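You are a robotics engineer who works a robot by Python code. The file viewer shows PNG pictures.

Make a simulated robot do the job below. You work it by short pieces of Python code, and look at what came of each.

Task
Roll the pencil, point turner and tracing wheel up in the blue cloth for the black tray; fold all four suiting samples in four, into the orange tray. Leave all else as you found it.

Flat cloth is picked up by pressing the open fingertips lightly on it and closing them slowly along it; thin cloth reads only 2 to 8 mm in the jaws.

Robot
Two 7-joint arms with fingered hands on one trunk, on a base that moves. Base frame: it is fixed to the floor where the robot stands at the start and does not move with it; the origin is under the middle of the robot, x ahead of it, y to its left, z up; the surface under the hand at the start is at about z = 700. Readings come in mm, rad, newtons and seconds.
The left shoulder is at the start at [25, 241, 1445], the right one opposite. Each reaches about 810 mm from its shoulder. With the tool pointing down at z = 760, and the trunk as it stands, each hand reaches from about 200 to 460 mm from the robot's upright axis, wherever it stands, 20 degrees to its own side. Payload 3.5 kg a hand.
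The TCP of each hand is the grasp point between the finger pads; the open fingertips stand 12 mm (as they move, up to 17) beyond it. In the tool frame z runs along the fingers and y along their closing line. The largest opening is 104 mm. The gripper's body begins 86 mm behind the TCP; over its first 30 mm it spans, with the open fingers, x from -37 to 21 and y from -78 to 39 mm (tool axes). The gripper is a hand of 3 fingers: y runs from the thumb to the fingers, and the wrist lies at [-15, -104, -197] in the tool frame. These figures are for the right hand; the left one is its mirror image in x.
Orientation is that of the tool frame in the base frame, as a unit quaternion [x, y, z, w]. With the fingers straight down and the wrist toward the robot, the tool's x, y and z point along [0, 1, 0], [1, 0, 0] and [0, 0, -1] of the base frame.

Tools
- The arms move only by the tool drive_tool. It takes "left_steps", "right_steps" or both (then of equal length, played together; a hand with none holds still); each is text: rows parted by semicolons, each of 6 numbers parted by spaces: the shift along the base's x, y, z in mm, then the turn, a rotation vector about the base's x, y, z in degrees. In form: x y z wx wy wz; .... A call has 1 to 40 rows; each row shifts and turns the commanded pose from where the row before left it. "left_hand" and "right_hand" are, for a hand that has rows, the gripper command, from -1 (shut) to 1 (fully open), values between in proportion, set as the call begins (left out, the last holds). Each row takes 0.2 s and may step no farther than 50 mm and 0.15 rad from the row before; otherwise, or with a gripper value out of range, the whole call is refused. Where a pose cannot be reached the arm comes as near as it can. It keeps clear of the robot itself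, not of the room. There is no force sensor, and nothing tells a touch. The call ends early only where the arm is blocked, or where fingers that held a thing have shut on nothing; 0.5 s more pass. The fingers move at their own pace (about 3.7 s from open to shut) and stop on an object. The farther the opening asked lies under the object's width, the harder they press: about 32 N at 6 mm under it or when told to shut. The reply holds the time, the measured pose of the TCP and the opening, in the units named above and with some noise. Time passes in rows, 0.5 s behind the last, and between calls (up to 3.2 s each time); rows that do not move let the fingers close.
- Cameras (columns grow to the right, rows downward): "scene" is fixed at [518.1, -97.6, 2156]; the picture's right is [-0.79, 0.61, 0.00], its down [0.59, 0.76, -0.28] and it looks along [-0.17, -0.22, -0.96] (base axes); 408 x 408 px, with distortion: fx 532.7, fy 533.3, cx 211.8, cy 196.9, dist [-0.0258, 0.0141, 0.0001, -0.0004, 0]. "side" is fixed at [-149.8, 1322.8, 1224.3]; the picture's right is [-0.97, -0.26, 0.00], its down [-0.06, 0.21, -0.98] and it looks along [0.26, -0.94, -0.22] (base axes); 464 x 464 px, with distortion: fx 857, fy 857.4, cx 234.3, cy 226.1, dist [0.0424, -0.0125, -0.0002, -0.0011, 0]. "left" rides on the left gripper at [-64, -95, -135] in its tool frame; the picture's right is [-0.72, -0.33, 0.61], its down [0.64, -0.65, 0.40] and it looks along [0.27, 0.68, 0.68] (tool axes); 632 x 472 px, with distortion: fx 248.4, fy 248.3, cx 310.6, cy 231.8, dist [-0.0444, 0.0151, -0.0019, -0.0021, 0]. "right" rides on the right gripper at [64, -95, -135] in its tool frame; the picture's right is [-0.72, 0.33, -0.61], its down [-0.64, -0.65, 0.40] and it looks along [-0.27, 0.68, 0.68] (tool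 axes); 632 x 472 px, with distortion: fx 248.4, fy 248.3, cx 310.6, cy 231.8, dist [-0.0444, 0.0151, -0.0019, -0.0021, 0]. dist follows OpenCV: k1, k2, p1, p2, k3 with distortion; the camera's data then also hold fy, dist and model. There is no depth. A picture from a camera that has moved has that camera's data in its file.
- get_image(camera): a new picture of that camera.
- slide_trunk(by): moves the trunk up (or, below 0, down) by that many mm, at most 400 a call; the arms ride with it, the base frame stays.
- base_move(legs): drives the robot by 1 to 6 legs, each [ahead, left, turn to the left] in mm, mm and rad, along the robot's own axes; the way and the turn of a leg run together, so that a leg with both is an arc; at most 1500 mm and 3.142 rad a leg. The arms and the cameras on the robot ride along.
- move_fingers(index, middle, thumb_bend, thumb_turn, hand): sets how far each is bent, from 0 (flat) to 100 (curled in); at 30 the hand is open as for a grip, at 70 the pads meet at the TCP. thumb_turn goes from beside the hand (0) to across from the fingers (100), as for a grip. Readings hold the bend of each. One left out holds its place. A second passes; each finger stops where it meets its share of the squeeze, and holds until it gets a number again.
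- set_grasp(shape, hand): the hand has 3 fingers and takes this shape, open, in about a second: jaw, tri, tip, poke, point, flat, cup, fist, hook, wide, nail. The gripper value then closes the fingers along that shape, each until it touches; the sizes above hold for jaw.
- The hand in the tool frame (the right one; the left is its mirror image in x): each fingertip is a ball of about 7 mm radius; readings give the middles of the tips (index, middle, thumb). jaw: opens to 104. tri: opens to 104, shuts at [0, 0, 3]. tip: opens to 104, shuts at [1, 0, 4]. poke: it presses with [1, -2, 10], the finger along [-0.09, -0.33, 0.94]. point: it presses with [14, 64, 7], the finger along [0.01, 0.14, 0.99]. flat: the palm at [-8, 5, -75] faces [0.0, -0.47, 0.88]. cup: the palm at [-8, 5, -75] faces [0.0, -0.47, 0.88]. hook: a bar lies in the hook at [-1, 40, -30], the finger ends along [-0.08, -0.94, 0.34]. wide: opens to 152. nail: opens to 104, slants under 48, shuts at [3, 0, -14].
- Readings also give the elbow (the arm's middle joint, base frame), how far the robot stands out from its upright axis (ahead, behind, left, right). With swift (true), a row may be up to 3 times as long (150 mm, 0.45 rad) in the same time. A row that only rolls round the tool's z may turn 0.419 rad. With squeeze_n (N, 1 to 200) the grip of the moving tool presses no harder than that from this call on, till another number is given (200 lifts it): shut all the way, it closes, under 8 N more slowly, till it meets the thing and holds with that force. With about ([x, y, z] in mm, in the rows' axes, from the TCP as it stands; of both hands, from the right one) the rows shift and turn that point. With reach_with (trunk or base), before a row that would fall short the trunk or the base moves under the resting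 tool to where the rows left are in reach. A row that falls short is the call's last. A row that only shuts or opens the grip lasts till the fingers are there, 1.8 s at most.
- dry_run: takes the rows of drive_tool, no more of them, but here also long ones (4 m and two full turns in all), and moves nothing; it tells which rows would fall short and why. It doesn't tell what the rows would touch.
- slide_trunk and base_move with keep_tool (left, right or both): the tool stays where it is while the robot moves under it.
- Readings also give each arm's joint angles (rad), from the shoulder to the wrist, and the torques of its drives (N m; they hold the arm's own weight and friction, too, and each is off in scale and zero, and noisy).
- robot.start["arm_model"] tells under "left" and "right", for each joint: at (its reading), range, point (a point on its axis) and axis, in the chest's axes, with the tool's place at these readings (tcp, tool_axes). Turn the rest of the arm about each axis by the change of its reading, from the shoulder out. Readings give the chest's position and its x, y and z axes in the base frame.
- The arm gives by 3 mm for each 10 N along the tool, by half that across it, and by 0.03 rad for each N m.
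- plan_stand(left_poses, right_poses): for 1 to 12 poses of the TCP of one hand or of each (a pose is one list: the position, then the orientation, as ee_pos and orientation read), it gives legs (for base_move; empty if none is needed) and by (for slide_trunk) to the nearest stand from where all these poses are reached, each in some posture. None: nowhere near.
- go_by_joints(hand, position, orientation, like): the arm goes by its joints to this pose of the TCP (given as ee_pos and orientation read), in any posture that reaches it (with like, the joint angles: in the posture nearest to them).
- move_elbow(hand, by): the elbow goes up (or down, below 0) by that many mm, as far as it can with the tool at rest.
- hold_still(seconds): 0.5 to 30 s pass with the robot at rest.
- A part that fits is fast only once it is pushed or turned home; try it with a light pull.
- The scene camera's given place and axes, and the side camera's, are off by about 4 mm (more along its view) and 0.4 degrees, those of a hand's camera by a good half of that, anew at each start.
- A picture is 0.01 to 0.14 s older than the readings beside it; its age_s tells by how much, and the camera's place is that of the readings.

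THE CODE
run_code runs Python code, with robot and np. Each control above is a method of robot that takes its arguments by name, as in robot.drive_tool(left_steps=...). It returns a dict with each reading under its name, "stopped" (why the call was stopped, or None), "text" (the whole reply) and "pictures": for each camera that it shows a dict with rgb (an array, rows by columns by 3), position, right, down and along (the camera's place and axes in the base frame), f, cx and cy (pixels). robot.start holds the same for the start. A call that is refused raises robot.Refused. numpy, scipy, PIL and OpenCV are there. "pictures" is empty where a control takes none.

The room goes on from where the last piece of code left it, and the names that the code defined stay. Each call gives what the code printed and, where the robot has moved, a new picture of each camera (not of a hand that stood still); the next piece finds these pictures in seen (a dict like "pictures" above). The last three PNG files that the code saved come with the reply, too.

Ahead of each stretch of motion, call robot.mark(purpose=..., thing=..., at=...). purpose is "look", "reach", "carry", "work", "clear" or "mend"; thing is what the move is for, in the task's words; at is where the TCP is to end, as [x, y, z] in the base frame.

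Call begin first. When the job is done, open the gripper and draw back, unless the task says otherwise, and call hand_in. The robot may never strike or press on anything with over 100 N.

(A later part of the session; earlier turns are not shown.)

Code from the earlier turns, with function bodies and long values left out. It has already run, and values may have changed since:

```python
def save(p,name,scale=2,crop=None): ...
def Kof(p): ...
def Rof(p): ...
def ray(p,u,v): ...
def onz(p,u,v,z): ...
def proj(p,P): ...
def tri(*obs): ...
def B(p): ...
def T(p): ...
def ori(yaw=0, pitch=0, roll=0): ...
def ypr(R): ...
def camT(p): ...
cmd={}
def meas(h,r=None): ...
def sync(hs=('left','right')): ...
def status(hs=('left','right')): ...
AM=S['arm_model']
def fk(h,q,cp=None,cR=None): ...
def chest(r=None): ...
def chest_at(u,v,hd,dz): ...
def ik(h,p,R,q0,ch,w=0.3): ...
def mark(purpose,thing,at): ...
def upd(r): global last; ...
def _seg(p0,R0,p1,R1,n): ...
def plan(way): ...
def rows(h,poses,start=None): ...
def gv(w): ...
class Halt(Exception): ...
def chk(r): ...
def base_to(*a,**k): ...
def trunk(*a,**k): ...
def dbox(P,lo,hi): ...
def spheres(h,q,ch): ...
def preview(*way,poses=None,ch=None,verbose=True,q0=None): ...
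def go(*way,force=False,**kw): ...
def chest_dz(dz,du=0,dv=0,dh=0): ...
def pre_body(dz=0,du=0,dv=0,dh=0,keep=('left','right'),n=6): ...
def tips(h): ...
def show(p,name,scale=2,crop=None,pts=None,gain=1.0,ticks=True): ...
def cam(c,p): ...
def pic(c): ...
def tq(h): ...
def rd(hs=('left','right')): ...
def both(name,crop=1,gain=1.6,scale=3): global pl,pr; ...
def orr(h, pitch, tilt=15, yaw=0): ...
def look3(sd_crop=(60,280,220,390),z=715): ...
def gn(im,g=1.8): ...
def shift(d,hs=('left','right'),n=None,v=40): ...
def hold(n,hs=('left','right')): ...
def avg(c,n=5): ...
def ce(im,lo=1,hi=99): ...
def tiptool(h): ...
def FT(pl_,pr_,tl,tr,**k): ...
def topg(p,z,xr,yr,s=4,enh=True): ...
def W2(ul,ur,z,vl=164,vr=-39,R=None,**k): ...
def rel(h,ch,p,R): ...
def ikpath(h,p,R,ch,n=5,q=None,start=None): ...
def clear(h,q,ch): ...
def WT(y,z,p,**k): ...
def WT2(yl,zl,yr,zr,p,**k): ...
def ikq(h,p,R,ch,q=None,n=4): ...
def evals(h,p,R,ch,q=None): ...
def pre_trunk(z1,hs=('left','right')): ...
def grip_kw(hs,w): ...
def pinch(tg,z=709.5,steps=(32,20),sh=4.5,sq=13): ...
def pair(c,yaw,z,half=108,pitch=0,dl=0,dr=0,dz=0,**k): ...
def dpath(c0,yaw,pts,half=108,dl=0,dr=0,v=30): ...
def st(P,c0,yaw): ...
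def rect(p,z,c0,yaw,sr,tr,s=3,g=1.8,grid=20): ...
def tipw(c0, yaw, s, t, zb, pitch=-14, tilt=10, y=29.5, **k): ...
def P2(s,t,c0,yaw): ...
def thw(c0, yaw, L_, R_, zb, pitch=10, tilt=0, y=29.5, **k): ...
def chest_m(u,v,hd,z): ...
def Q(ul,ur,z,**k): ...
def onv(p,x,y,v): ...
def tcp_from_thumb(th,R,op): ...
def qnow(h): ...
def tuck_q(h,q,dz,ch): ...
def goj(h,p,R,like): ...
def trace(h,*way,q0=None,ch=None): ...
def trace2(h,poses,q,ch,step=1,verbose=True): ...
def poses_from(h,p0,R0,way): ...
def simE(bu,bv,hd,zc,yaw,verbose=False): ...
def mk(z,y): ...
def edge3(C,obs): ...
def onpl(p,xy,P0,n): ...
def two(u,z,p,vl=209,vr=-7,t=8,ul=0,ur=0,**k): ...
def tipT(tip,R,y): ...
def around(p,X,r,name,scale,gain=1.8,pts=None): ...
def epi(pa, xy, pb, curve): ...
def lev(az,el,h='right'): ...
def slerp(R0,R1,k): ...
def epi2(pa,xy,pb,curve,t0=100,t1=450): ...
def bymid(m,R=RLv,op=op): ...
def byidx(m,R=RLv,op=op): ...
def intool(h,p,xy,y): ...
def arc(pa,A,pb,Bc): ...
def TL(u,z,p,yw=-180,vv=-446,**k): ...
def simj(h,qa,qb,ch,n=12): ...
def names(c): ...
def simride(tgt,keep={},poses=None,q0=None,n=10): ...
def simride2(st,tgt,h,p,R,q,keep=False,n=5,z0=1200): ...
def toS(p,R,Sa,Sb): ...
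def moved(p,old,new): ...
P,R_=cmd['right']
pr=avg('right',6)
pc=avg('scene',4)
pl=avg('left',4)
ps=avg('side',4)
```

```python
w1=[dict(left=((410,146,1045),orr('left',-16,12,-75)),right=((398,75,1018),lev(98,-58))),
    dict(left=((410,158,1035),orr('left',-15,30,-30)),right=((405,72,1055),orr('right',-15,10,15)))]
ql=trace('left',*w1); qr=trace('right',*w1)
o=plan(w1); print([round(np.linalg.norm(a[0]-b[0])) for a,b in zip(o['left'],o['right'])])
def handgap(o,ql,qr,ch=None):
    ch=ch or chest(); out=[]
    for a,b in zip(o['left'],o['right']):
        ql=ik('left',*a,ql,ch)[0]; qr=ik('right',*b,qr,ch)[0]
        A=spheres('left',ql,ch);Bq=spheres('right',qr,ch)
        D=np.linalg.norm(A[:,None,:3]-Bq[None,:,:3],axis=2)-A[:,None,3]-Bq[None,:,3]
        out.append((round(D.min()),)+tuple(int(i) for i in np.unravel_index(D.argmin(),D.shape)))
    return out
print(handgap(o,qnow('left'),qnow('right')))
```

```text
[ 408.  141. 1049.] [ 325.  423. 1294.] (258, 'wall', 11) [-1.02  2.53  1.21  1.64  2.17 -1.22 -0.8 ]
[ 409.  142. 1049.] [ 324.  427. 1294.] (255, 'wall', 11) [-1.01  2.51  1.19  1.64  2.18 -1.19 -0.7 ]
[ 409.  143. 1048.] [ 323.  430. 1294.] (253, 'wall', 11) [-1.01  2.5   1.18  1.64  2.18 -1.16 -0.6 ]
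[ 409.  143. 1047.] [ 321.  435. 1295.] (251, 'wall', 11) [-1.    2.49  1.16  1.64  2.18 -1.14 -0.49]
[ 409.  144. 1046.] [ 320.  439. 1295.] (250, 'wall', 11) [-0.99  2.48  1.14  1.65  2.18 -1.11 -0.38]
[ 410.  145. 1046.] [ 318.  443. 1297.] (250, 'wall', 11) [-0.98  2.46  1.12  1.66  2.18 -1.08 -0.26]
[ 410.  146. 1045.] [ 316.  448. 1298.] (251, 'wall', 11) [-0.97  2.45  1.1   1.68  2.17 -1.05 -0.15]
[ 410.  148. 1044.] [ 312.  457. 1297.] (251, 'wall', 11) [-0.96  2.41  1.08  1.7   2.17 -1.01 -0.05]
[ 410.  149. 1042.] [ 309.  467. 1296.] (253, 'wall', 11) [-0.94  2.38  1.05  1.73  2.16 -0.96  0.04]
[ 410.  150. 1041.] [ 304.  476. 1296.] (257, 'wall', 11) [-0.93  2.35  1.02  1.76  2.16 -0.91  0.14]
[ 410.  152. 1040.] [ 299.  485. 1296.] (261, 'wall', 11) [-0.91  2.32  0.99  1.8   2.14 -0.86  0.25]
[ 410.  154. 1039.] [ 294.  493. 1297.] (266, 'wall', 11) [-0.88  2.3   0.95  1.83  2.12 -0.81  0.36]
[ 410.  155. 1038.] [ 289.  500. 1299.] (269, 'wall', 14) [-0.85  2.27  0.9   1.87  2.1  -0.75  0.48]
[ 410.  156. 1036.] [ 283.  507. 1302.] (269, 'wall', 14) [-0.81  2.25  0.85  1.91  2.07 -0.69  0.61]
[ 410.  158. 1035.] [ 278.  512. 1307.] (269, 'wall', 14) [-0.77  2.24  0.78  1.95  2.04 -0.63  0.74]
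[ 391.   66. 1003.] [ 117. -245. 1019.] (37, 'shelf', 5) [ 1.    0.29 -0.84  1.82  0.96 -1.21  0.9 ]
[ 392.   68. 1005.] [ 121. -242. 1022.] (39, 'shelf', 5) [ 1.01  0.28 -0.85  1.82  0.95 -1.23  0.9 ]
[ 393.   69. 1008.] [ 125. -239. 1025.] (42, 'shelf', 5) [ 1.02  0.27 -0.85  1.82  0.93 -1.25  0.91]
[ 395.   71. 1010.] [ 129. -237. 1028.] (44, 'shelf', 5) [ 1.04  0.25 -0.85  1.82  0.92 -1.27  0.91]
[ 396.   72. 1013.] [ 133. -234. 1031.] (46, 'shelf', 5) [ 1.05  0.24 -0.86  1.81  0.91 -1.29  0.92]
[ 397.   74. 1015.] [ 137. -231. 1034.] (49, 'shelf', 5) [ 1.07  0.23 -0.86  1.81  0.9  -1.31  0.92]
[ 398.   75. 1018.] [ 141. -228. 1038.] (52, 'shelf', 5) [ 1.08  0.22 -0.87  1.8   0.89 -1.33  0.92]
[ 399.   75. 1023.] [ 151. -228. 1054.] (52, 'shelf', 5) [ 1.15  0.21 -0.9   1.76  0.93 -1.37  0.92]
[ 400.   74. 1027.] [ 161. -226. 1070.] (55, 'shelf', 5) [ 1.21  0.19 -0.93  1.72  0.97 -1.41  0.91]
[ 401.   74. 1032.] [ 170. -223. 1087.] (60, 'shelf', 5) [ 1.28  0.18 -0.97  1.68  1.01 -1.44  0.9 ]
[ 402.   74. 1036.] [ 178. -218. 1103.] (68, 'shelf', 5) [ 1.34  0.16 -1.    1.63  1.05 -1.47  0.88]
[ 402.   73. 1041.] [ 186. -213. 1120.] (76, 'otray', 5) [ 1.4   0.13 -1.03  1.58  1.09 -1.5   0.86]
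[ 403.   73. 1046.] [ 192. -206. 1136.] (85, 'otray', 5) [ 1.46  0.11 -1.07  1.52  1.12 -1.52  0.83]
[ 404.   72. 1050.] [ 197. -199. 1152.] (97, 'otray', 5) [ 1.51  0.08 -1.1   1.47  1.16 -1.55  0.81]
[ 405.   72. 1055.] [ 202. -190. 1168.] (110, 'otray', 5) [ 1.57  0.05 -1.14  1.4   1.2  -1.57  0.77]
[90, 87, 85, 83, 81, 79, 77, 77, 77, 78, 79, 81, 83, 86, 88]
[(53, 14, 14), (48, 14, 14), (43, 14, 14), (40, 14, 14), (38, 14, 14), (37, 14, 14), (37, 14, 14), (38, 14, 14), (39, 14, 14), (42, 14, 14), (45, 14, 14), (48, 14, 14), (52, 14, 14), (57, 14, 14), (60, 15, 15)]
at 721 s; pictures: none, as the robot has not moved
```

```python
go(*w1); status()
w2=[dict(left=((418,200,1035),orr('left',-15,42,-28)),right=((400,62,1056),ori(40,-20))),
    dict(left=((425,225,960),slerp(orr('left',-15,42,-28),lev(-118,-23,'left'),0.55)),right=((392,50,1056),ori(120,-27)),w=0.145),
    dict(left=((420,200,890),lev(-118,-23,'left')),right=((385,45,1055),ori(195,-32)),w=0.145)]
ql=trace('left',*w2); qr=trace('right',*w2); print(handgap(plan(w2),qnow('left'),qnow('right')))
ps=avg('side',4); pr=avg('right',4); pl=avg('left',4)
around(ps,(400,100,930),130,'s.png',4,gain=2); show(pr,'r.png',2,gain=2); show(pl,'l.png',2,gain=2)
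```

```text
left pos [ 410.   158.3 1035.9] ypr [-29.8 -15.1 -30.2] err [-0.   0.3  0.9] w 0.0 elbow [ 277.  511. 1310.] q [-0.76  2.25  0.77  1.95  2.05 -0.62  0.74]
right pos [ 404.5   72.3 1054.3] ypr [ 15.2 -14.8  10. ] err [-0.5  0.3 -0.7] w 0.0 elbow [ 201. -177. 1142.] q [ 1.47  0.   -1.    1.41  1.07 -1.67  0.73]
t 728.0 base [-83. 137.] -16.5 chest [ -40.  123. 1200.] stopped None
[ 412.  166. 1035.] [ 273.  522. 1302.] (266, 'wall', 14) [-0.76  2.2   0.76  1.95  2.09 -0.62  0.69]
[ 413.  175. 1035.] [ 268.  533. 1292.] (264, 'wall', 14) [-0.78  2.15  0.77  1.95  2.12 -0.62  0.65]
[ 415.  183. 1035.] [ 262.  544. 1283.] (261, 'wall', 14) [-0.79  2.1   0.78  1.94  2.15 -0.63  0.61]
[ 416.  192. 1035.] [ 256.  553. 1274.] (259, 'wall', 14) [-0.81  2.06  0.78  1.93  2.19 -0.63  0.56]
[ 418.  200. 1035.] [ 251.  562. 1265.] (257, 'wall', 14) [-0.82  2.01  0.79  1.92  2.23 -0.64  0.52]
[ 419.  202. 1028.] [ 249.  565. 1261.] (256, 'wall', 14) [-0.83  2.    0.77  1.92  2.27 -0.61  0.46]
[ 419.  205. 1020.] [ 248.  567. 1258.] (256, 'wall', 14) [-0.84  1.99  0.74  1.92  2.32 -0.57  0.38]
[ 420.  208. 1012.] [ 247.  569. 1254.] (255, 'wall', 14) [-0.85  1.98  0.71  1.91  2.39 -0.54  0.29]
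[ 421.  210. 1005.] [ 247.  570. 1251.] (255, 'wall', 14) [-0.87  1.97  0.68  1.9   2.47 -0.51  0.2 ]
[422. 212. 998.] [ 247.  570. 1248.] (255, 'wall', 14) [-0.88  1.97  0.66  1.89  2.57 -0.48  0.08]
[422. 215. 990.] [ 247.  571. 1245.] (254, 'wall', 14) [-0.9   1.97  0.63  1.88  2.69 -0.46 -0.05]
[423. 218. 982.] [ 248.  570. 1243.] (254, 'wall', 14) [-0.92  1.97  0.6   1.86  2.82 -0.45 -0.19]
[424. 220. 975.] [ 247.  573. 1232.] (253, 'wall', 14) [-0.99  1.95  0.65  1.84  2.86 -0.45 -0.26]
[424. 222. 968.] [ 244.  577. 1218.] (253, 'wall', 14) [-1.09  1.92  0.75  1.82  2.86 -0.47 -0.3 ]
[425. 225. 960.] [ 242.  580. 1211.] (253, 'wall', 14) [-1.15  1.9   0.8   1.82  2.86 -0.46 -0.32]
[424. 222. 953.] [ 242.  580. 1210.] (256, 'wall', 14) [-1.15  1.9   0.79  1.83  2.86 -0.43 -0.32]
[424. 220. 946.] [ 242.  580. 1210.] (259, 'wall', 14) [-1.15  1.9   0.78  1.85  2.86 -0.41 -0.32]
[424. 218. 939.] [ 243.  579. 1210.] (261, 'wall', 14) [-1.15  1.91  0.77  1.86  2.86 -0.38 -0.32]
[423. 215. 932.] [ 243.  579. 1210.] (264, 'wall', 14) [-1.15  1.91  0.75  1.87  2.86 -0.35 -0.32]
[422. 212. 925.] [ 244.  578. 1210.] (266, 'wall', 14) [-1.15  1.92  0.74  1.89  2.86 -0.33 -0.32]
[422. 210. 918.] [ 245.  577. 1211.] (268, 'table', 14) [-1.15  1.92  0.73  1.9   2.86 -0.3  -0.32]
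[422. 208. 911.] [ 246.  576. 1211.] (264, 'table', 14) [-1.15  1.93  0.72  1.91  2.86 -0.28 -0.32]
[421. 205. 904.] [ 248.  575. 1211.] (261, 'table', 14) [-1.15  1.93  0.71  1.92  2.86 -0.25 -0.32]
[420. 202. 897.] [ 249.  574. 1211.] (258, 'table', 14) [-1.15  1.94  0.7   1.93  2.86 -0.23 -0.31]
[420. 200. 890.] [ 250.  572. 1212.] (254, 'table', 14) [-1.15  1.95  0.69  1.94  2.86 -0.21 -0.31]
[ 404.   70. 1055.] [ 203. -174. 1150.] (120, 'otray', 5) [ 1.5  -0.01 -1.02  1.37  1.11 -1.67  0.62]
[ 403.   68. 1055.] [ 205. -171. 1158.] (125, 'otray', 5) [ 1.53 -0.02 -1.05  1.34  1.15 -1.67  0.52]
[ 402.   66. 1056.] [ 206. -168. 1165.] (130, 'otray', 5) [ 1.55 -0.03 -1.07  1.31  1.18 -1.67  0.42]
[ 401.   64. 1056.] [ 207. -165. 1172.] (135, 'otray', 5) [ 1.58 -0.04 -1.1   1.28  1.22 -1.67  0.32]
[ 400.   62. 1056.] [ 208. -162. 1179.] (141, 'otray', 5) [ 1.6  -0.05 -1.13  1.25  1.25 -1.67  0.22]
[ 399.   61. 1056.] [ 209. -160. 1182.] (144, 'otray', 5) [ 1.61 -0.05 -1.14  1.22  1.29 -1.66  0.07]
[ 398.   60. 1056.] [ 209. -157. 1185.] (147, 'otray', 5) [ 1.63 -0.06 -1.15  1.2   1.33 -1.66 -0.08]
[ 398.   58. 1056.] [ 210. -155. 1189.] (151, 'otray', 5) [ 1.64 -0.07 -1.16  1.17  1.38 -1.66 -0.22]
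[ 397.   57. 1056.] [ 210. -152. 1193.] (155, 'otray', 5) [ 1.65 -0.08 -1.18  1.14  1.42 -1.67 -0.36]
[ 396.   56. 1056.] [ 211. -149. 1197.] (160, 'otray', 5) [ 1.67 -0.09 -1.2   1.12  1.47 -1.67 -0.5 ]
[ 395.   55. 1056.] [ 211. -146. 1201.] (164, 'otray', 5) [ 1.68 -0.1  -1.22  1.1   1.51 -1.68 -0.64]
[ 394.   54. 1056.] [ 211. -143. 1205.] (169, 'otray', 5) [ 1.7  -0.1  -1.24  1.08  1.55 -1.7  -0.78]
[ 394.   52. 1056.] [ 211. -140. 1209.] (173, 'otray', 5) [ 1.72 -0.11 -1.27  1.06  1.59 -1.71 -0.92]
[ 393.   51. 1056.] [ 211. -138. 1214.] (177, 'otray', 5) [ 1.73 -0.12 -1.3   1.05  1.62 -1.72 -1.05]
[ 392.   50. 1056.] [ 211. -136. 1218.] (180, 'otray', 5) [ 1.75 -0.13 -1.32  1.05  1.65 -1.74 -1.18]
[ 391.   50. 1056.] [ 211. -137. 1218.] (179, 'otray', 5) [ 1.75 -0.12 -1.33  1.07  1.66 -1.75 -1.3 ]
[ 391.   49. 1056.] [ 211. -139. 1218.] (178, 'otray', 5) [ 1.75 -0.11 -1.33  1.09  1.66 -1.77 -1.41]
[ 390.   48. 1056.] [ 211. -141. 1218.] (176, 'otray', 5) [ 1.75 -0.11 -1.33  1.12  1.66 -1.78 -1.52]
[ 389.   48. 1056.] [ 211. -144. 1217.] (173, 'otray', 5) [ 1.75 -0.1  -1.34  1.15  1.66 -1.8  -1.64]
[ 388.   48. 1056.] [ 210. -147. 1217.] (170, 'otray', 5) [ 1.75 -0.09 -1.34  1.17  1.66 -1.81 -1.75]
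[ 388.   47. 1055.] [ 210. -150. 1216.] (167, 'otray', 5) [ 1.75 -0.08 -1.34  1.2   1.65 -1.83 -1.86]
[ 387.   46. 1055.] [ 210. -154. 1215.] (163, 'otray', 5) [ 1.74 -0.07 -1.33  1.24  1.64 -1.84 -1.98]
[ 386.   46. 1055.] [ 209. -158. 1214.] (159, 'otray', 5) [ 1.74 -0.05 -1.33  1.27  1.63 -1.85 -2.09]
[ 386.   46. 1055.] [ 209. -162. 1212.] (155, 'otray', 5) [ 1.73 -0.04 -1.32  1.3   1.61 -1.87 -2.21]
[ 385.   45. 1055.] [ 208. -165. 1209.] (150, 'otray', 5) [ 1.72 -0.03 -1.31  1.33  1.59 -1.89 -2.33]
[(70, 14, 14), (78, 14, 14), (86, 14, 14), (94, 14, 14), (103, 14, 14), (107, 14, 14), (112, 14, 14), (118, 14, 14), (125, 14, 14), (134, 14, 14), (143, 14, 14), (154, 14, 14), (165, 14, 14), (177, 15, 14), (185, 15, 14), (187, 15, 14), (189, 15, 14), (192, 15, 14), (196, 15, 14), (200, 15, 14), (205, 15, 14), (208, 15, 13), (210, 15, 13), (212, 15, 13), (214, 15, 13)]
at 729 s; pictures: scene, right, left, side, s.png, r.png, l.png
```

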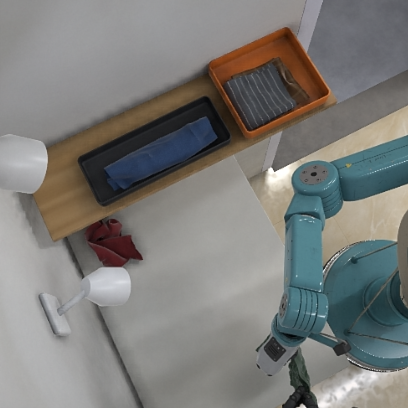

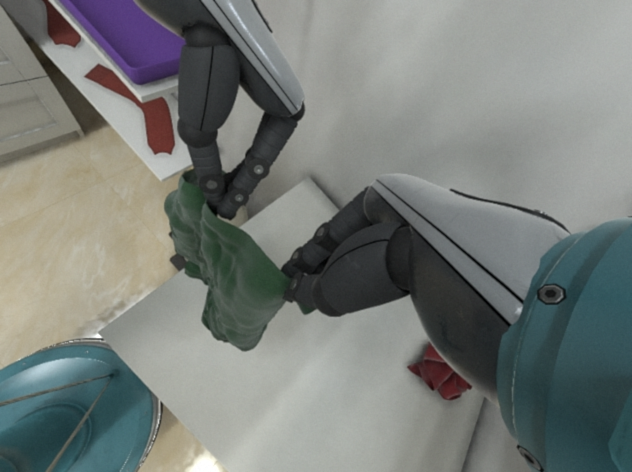

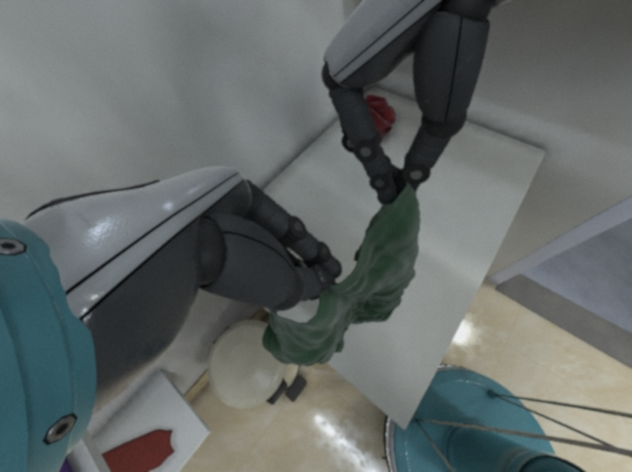

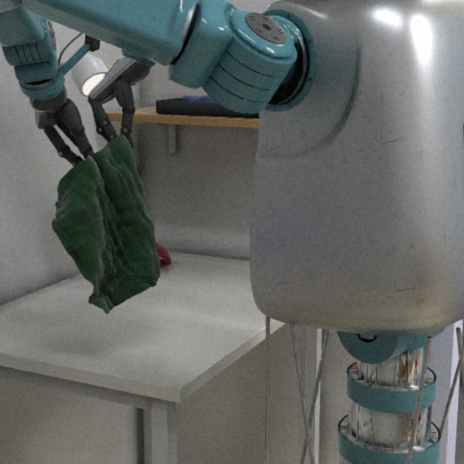

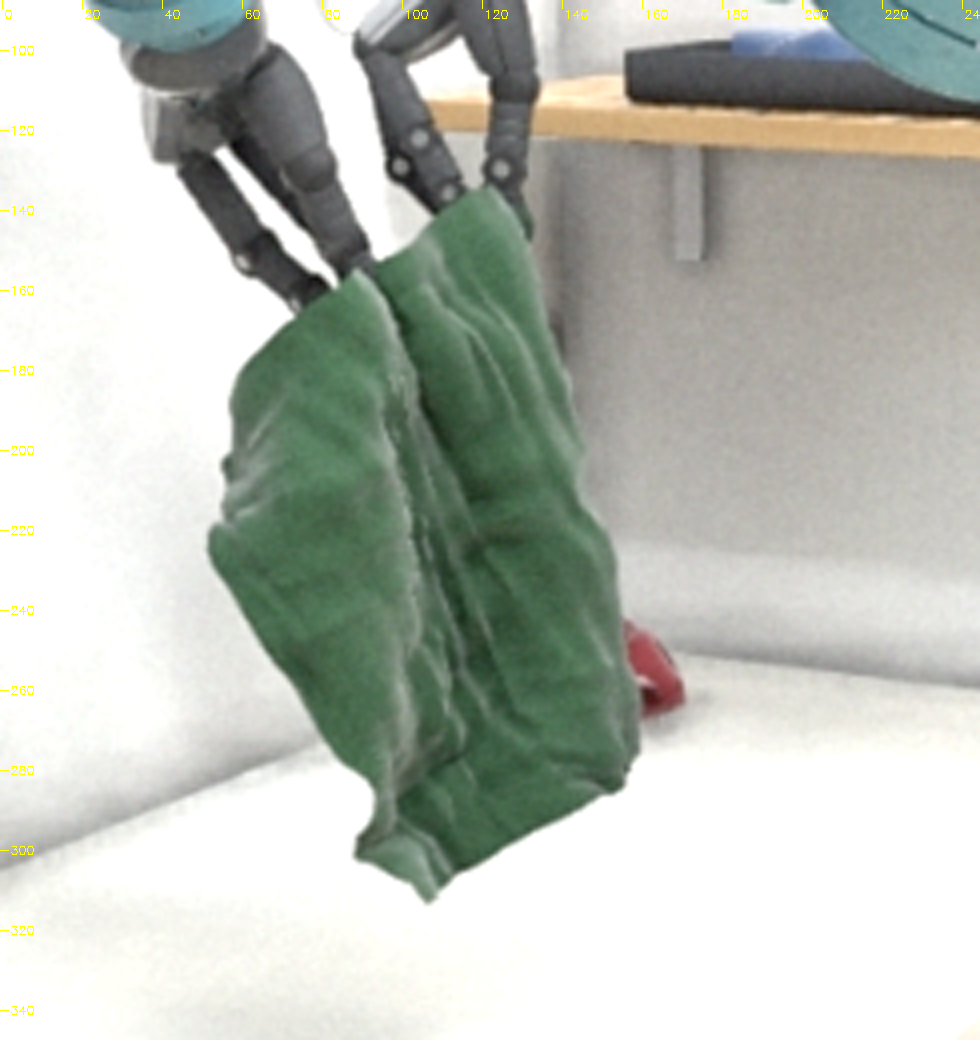

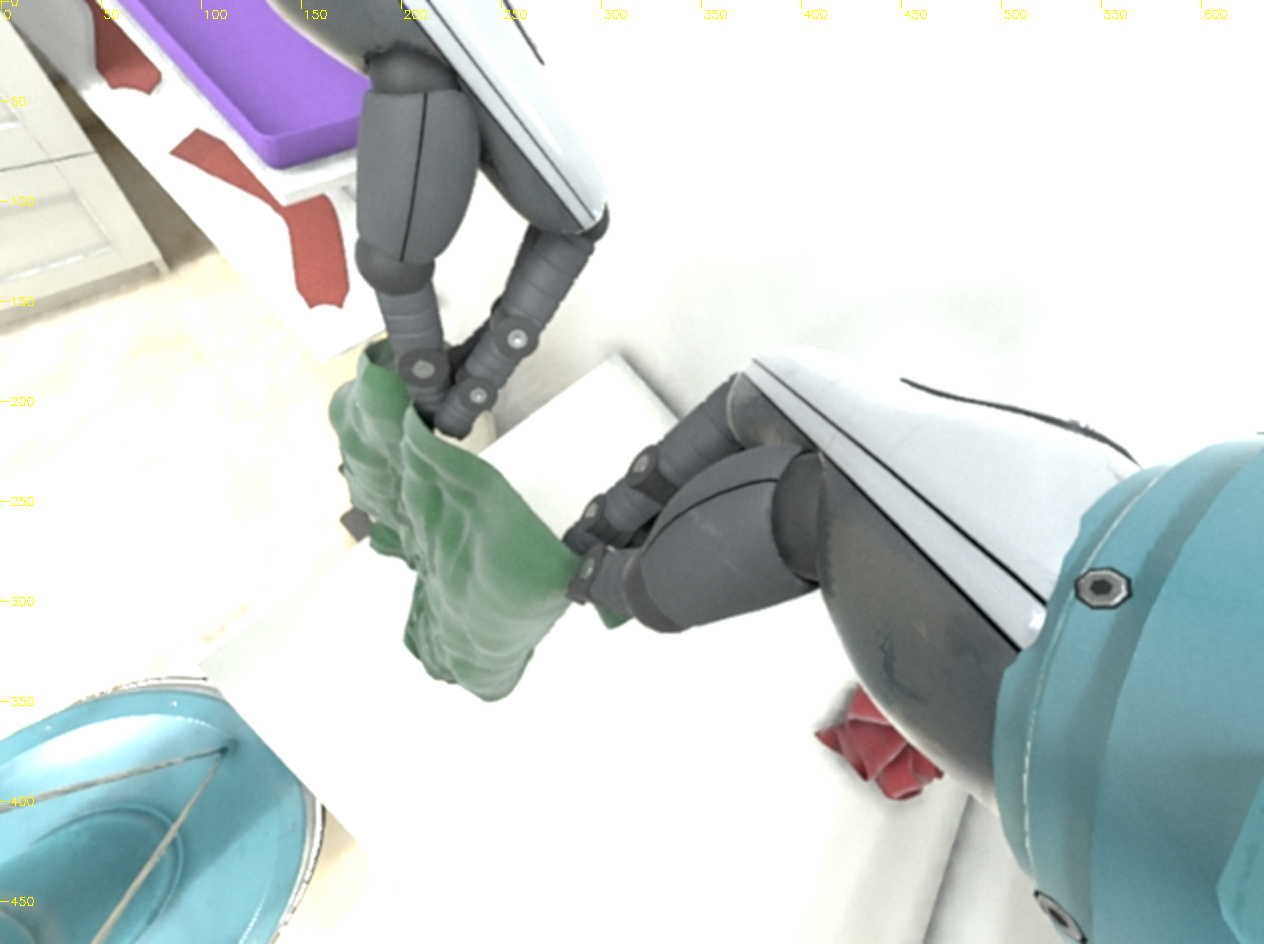

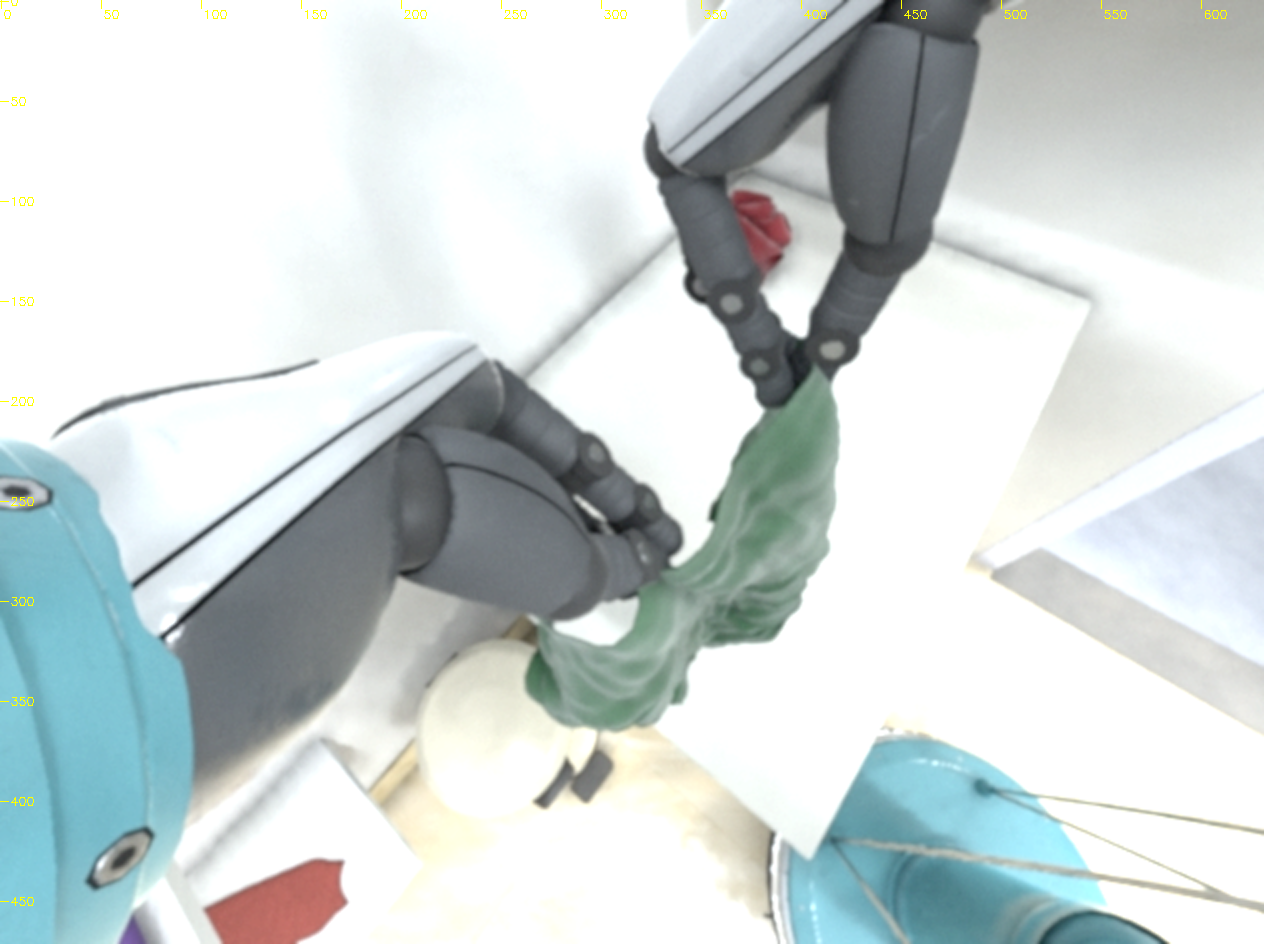

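```python
show(pr,'r.png',10,(240,230,340,330),gain=3)
for xy in [(283,277),(265,252),(305,313),(298,303),(313,310)]: print(xy,intool('right',pr,xy,0))
print(tiptool('right'))
for dz in (-100,-200,-300):
    q=tuck_q('left',qnow('left'),dz,chest()); print(dz,q.round(2),fk('left',q,*chest())[2][3].round())
    preview(*w2,q0={'left':q})
print(AM['left']['range'])
```

```text
(283, 277) [7.7 0.  9. ]
(265, 252) [31.1  0.  -1.3]
(305, 313) [-32.6   0.   31.1]
(298, 303) [-19.9   0.   25.1]
(313, 310) [-31.8   0.   19.8]
[[  7.2   4.4   4.9]
 [-11.8   1.    3.3]
 [ -0.3  -6.5   2.8]]
-100 [-1.36  2.09  1.56  1.95  1.7  -1.    0.9 ] [ 287.  533. 1210.]
left 25 rows; clearance (253, 'wall', 14, 12) ik err 73.6 end elbow [ 250.  572. 1212.] q [-1.15  1.95  0.69  1.94  2.86 -0.21 -0.31] ext 376
right 25 rows; clearance (120, 'otray', 5, 0) ik err 0.0 end elbow [ 208. -165. 1209.] q [ 1.72 -0.03 -1.31  1.33  1.59 -1.89 -2.33] ext 493
-200 [-1.98  2.24  2.36  1.95  1.45 -1.4   0.9 ] [ 289.  509. 1110.]
left 25 rows; clearance (253, 'wall', 14, 12) ik err 73.6 end elbow [ 250.  572. 1212.] q [-1.15  1.95  0.69  1.94  2.86 -0.21 -0.31] ext 376
right 25 rows; clearance (120, 'otray', 5, 0) ik err 0.0 end elbow [ 208. -165. 1209.] q [ 1.72 -0.03 -1.31  1.33  1.59 -1.89 -2.33] ext 493
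-300 [-2.29  2.7   2.95  1.95  1.09 -1.93  0.74] [ 278.  408. 1010.]
left 25 rows; clearance (253, 'wall', 14, 12) ik err 73.6 end elbow [ 250.  572. 1212.] q [-1.15  1.95  0.69  1.94  2.86 -0.21 -0.31] ext 376
right 25 rows; clearance (120, 'otray', 5, 0) ik err 0.0 end elbow [ 208. -165. 1209.] q [ 1.72 -0.03 -1.31  1.33  1.59 -1.89 -2.33] ext 493
[[-1.15192, 2.96706], [-0.40143, 2.56563], [-2.56563, 2.56563], [0.03491, 2.51327], [-2.86234, 2.86234], [-2.00713, 2.00713], [-3.00197, 3.00197]]
at 729 s; pictures: r.png
```

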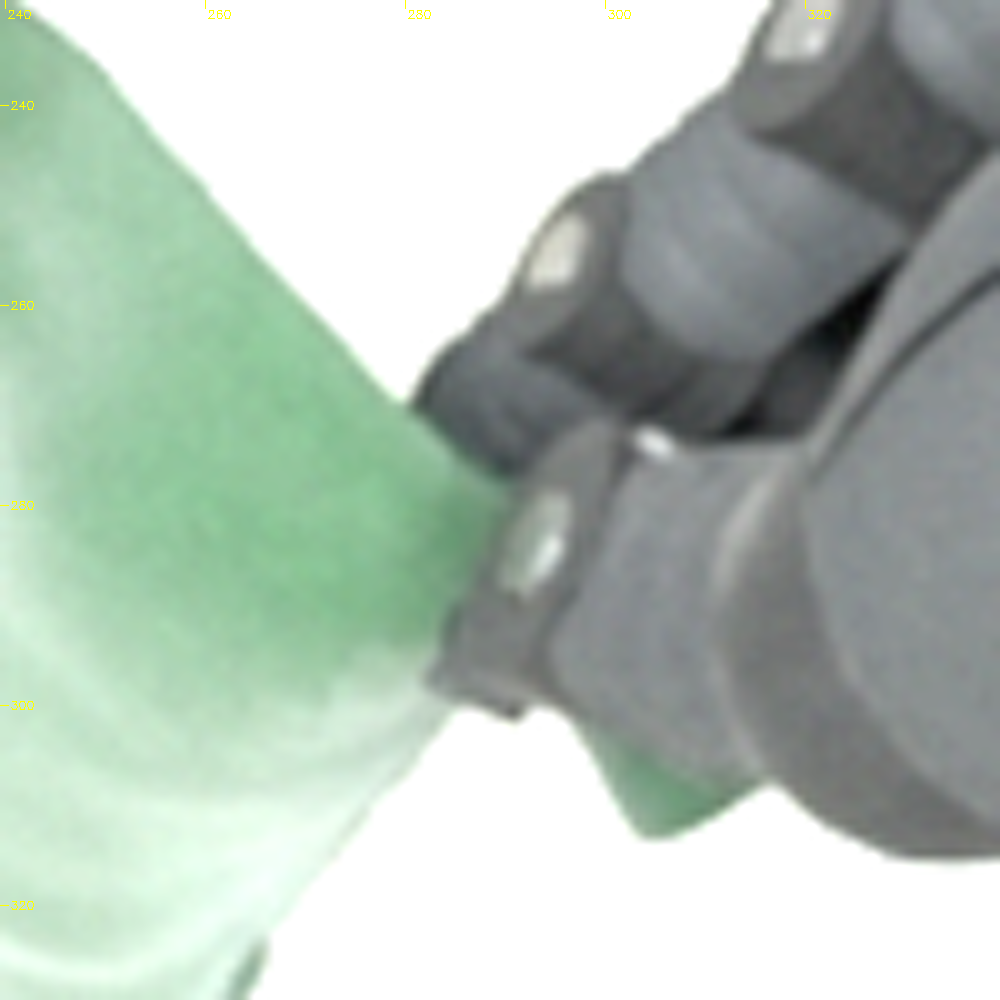

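```python
pl=avg('left',8); ps=avg('side',8)
tr=tips('right'); P,R_=meas('right')
show(pl,'l.png',12,(360,145,445,230),gain=3,pts=np.vstack([tr,[P]]))
show(ps,'s.png',14,(90,115,160,185),gain=2.5,pts=np.vstack([tr,[P]]))
topR=[(235,226),(248,236),(265,255),(280,270),(290,278)]
for xy in [(405,186),(398,195),(388,203),(375,215),(362,235)]:
    X,e,c=epi2(pl,xy,pr,topR,120,320); print(xy,X,e,c,R_.inv().apply(X-P).round(1))
```

```text
(405, 186) [ 394.2   82.8 1072. ] 0.1 [285.9 274.7] [ 15.3 -11.5 -12.8]
(398, 195) [ 395.2   87.8 1066.8] 0.0 [279.2 269.2] [19.  -7.9 -7.7]
(388, 203) [ 399.9   87.7 1053.3] 0.1 [278.5 268.5] [15.6 -0.1  3.8]
(375, 215) [ 405.6   91.3 1036.2] 0.1 [274.2 264.2] [15.  10.5 18.8]
(362, 235) [ 402.2  116.6 1045.4] 0.1 [250.6 238.9] [41.6 11.4 13.6]
at 729 s; pictures: l.png, s.png
```

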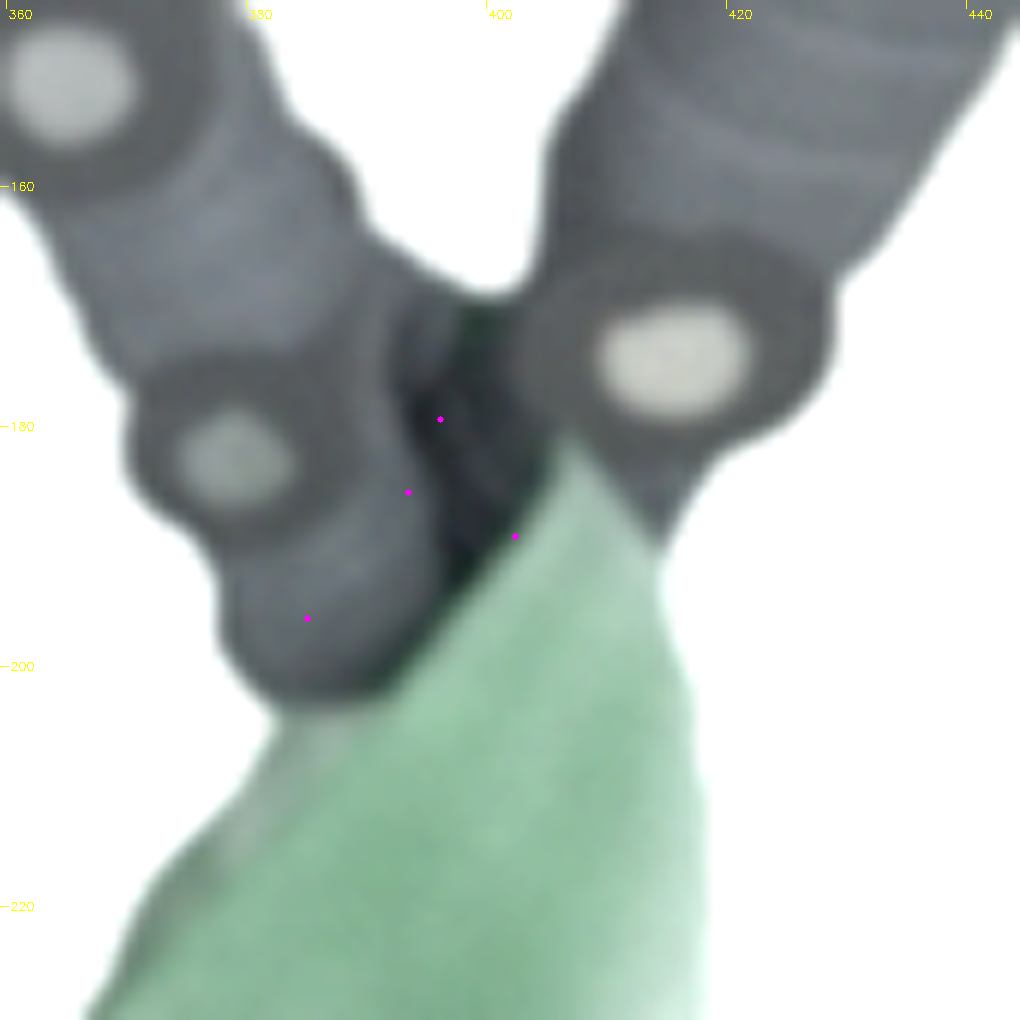

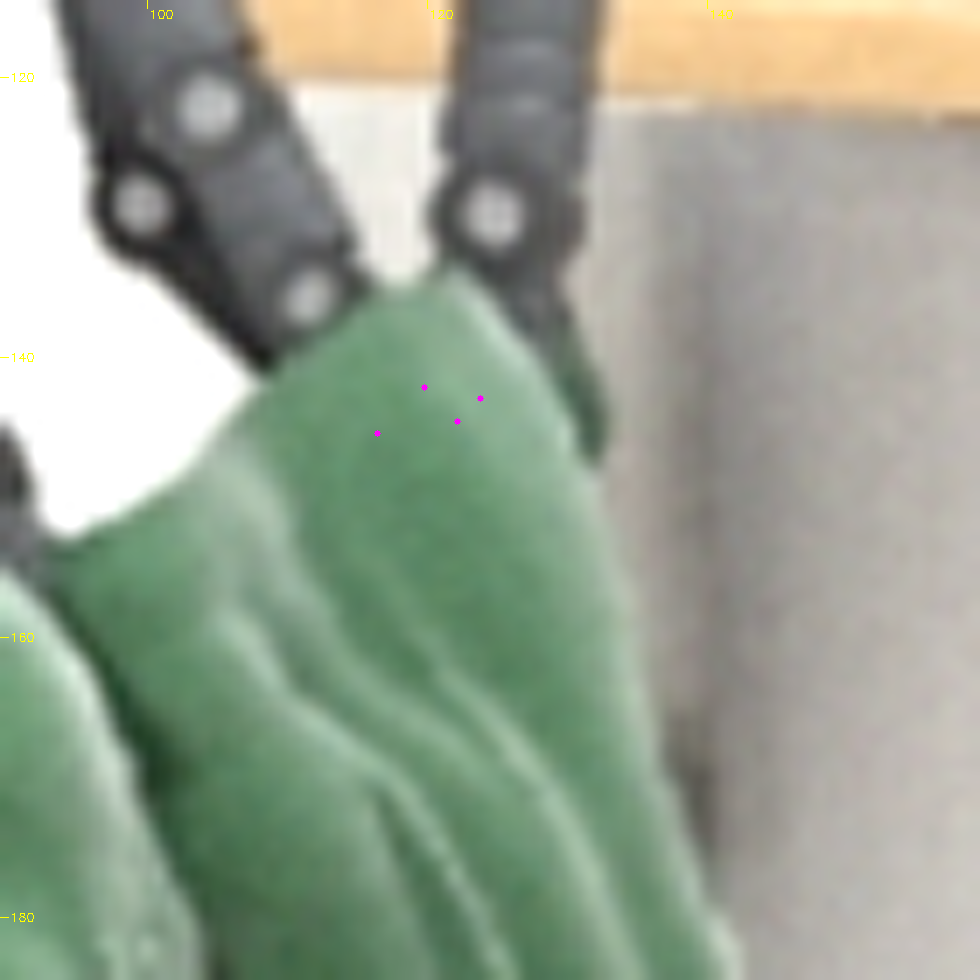

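```python
rng=np.random.default_rng(0); rg=np.array(AM['left']['range']); ch=chest()
for P,Rr in [((420,200,890),lev(-118,-23,'left')),((375,115,870),lev(-118,-23,'left')),((400,200,890),lev(-90,-23,'left'))]:
    sols=[]
    for i in range(40):
        q,e,pts=ik('left',np.array(P,float),Rr,rng.uniform(rg[:,0],rg[:,1]),ch,w=0.02)
        if e<1: sols.append((round(min((q-rg[:,0]).min(),(rg[:,1]-q).min()),2),q.round(2).tolist(),pts[3].round().tolist()))
    print(P); 
    for s in sorted(sols,reverse=True)[:7]: print('  ',s)
go(*w2,dry=True)
```

```text
(420, 200, 890)
   (np.float64(0.88), [0.23, 0.57, -0.02, 1.6, 1.73, -1.12, 0.04], [146.0, 488.0, 947.0])
   (np.float64(0.84), [0.23, 0.53, 0.03, 1.6, 1.69, -1.17, 0.05], [144.0, 479.0, 941.0])
   (np.float64(0.81), [0.29, 0.83, -0.34, 1.6, 2.05, -0.85, -0.07], [168.0, 538.0, 994.0])
   (np.float64(0.75), [1.16, 1.15, -1.69, 1.6, 0.12, 0.55, 2.25], [244.0, 564.0, 1117.0])
   (np.float64(0.75), [0.24, 0.44, 0.11, 1.6, 1.6, -1.26, 0.05], [140.0, 458.0, 930.0])
   (np.float64(0.49), [0.29, 0.21, 0.35, 1.6, 1.37, -1.52, 0.03], [140.0, 395.0, 912.0])
   (np.float64(0.48), [1.45, 1.11, -2.08, 1.6, 0.45, 0.59, 2.01], [264.0, 553.0, 1143.0])
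(375, 115, 870)
   (np.float64(0.77), [1.0, 1.01, -1.56, 1.75, 0.17, 0.27, 2.12], [252.0, 538.0, 1078.0])
   (np.float64(0.77), [0.96, 1.01, -1.52, 1.75, 0.08, 0.26, 2.2], [249.0, 538.0, 1074.0])
   (np.float64(0.77), [0.95, 1.01, -1.5, 1.75, 0.05, 0.26, 2.23], [247.0, 539.0, 1072.0])
   (np.float64(0.77), [0.18, 0.47, -0.19, 1.75, 1.55, -0.93, 0.16], [125.0, 463.0, 927.0])
   (np.float64(0.77), [0.17, 0.46, -0.17, 1.75, 1.53, -0.94, 0.16], [123.0, 459.0, 925.0])
   (np.float64(0.77), [0.16, 0.4, -0.12, 1.75, 1.49, -1.01, 0.15], [117.0, 446.0, 919.0])
   (np.float64(0.74), [0.16, 0.34, -0.06, 1.75, 1.44, -1.07, 0.14], [111.0, 431.0, 913.0])
(400, 200, 890)
   (np.float64(0.46), [1.27, 1.26, -2.03, 2.06, 1.93, 0.52, 0.55], [225.0, 586.0, 1137.0])
   (np.float64(0.46), [0.37, 1.24, -0.97, 2.06, 2.07, 0.25, 0.23], [170.0, 601.0, 1084.0])
   (np.float64(0.46), [-0.03, 1.04, -0.43, 2.06, 0.32, -0.11, 1.82], [121.0, 591.0, 1033.0])
   (np.float64(0.46), [-0.04, 1.04, -0.42, 2.06, 0.4, -0.12, 1.74], [119.0, 591.0, 1031.0])
   (np.float64(0.46), [-0.07, 0.99, -0.35, 2.06, 0.73, -0.15, 1.38], [110.0, 586.0, 1021.0])
   (np.float64(0.46), [-0.08, 0.97, -0.34, 2.06, 0.8, -0.16, 1.3], [107.0, 584.0, 1018.0])
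   (np.float64(0.46), [-0.09, 0.97, -0.33, 2.06, 0.81, -0.16, 1.29], [107.0, 584.0, 1017.0])
25 rows left hand would fall short: row 15, 16, 17, 18, 19, 20, 21, 22, 23, 24, 25 (row 15: joint 1, 5 at its end (1 is at the shoulder); short by 3.0 mm and 0.017 rad; another posture of the arm reaches the last pose; with reach_with the robot looks for a place from which the rows are in reach)
left fingertips at the last pose, as now bent (base frame): [[447.0, 113.0, 898.0], [449.0, 122.0, 879.0], [445.0, 121.0, 891.0]]
right fingertips at the last pose, as now bent (base frame): [[387.0, -32.0, 1048.0], [387.0, -14.0, 1051.0], [393.0, -25.0, 1055.0]]
at 729 s; pictures: scene, side
```

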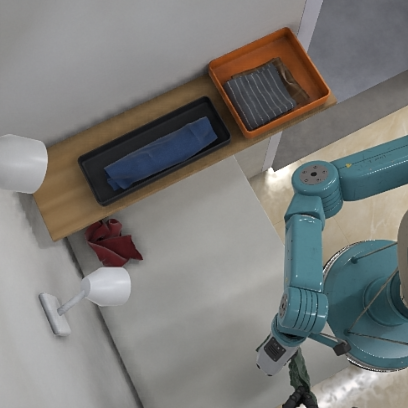

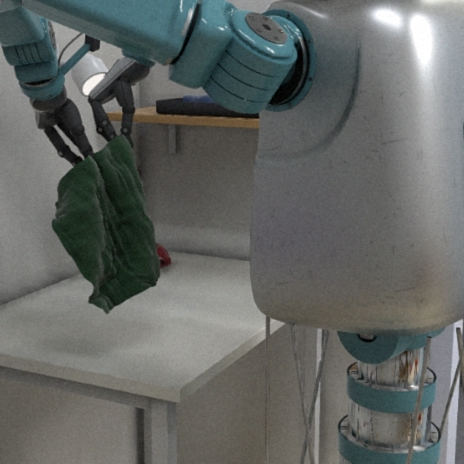

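```python
RLw=orr('left',-15,42,-28)
w2=[dict(left=((411,166,1037),orr('left',-15,32,-30)),right=((404,70,1055),orr('right',-16,8,20)),n=3),
    dict(left=((418,205,1050),RLw),right=((400,62,1056),ori(45,-21))),
    dict(left=((425,240,1020),orr('left',-15,50,-28)),right=((392,50,1056),ori(120,-27)),w=0.145),
    dict(left=((430,255,990),orr('left',-15,55,-28)),right=((385,45,1055),ori(195,-32)),w=0.145)]
preview(*w2); print(min(handgap(plan(w2),qnow('left'),qnow('right'))))
mark('clear','green suiting sample',(430,255,990))
go(*w2,L=24); status()
ps=avg('side',4); pr=avg('right',4); pl=avg('left',4); pc=avg('scene',4)
around(ps,(385,60,890),140,'s.png',4,gain=2); show(pr,'r.png',2,gain=2); show(pl,'l.png',2,gain=2)
```

```text
left 27 rows; clearance (242, 'wall', 14, 26) ik err 0.0 end elbow [ 237.  580. 1241.] q [-0.87  1.93  0.57  1.76  2.82 -0.64 -0.13] ext 415
right 27 rows; clearance (118, 'otray', 5, 0) ik err 0.0 end elbow [ 208. -165. 1209.] q [ 1.72 -0.03 -1.31  1.33  1.59 -1.89 -2.33] ext 493
(64, 14, 14)
left pos [429.9 255.9 990.3] ypr [-27.8 -14.9 -54.9] err [-0.1  0.9  0.3] w 24.0 elbow [ 229.  589. 1220.] q [-1.03  1.86  0.8   1.76  2.64 -0.67  0.01]
right pos [ 385.1   45.2 1054.3] ypr [-164.7  -32.1    0.2] err [ 0.1  0.2 -0.7] w 0.0 elbow [ 204. -170. 1244.] q [ 1.85 -0.   -1.5   1.33  1.76 -1.74 -2.35]
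t 735.0 base [-83. 137.] -16.5 chest [ -40.  123. 1200.] stopped None
at 735 s; pictures: scene, right, left, side, s.png, r.png, l.png
```

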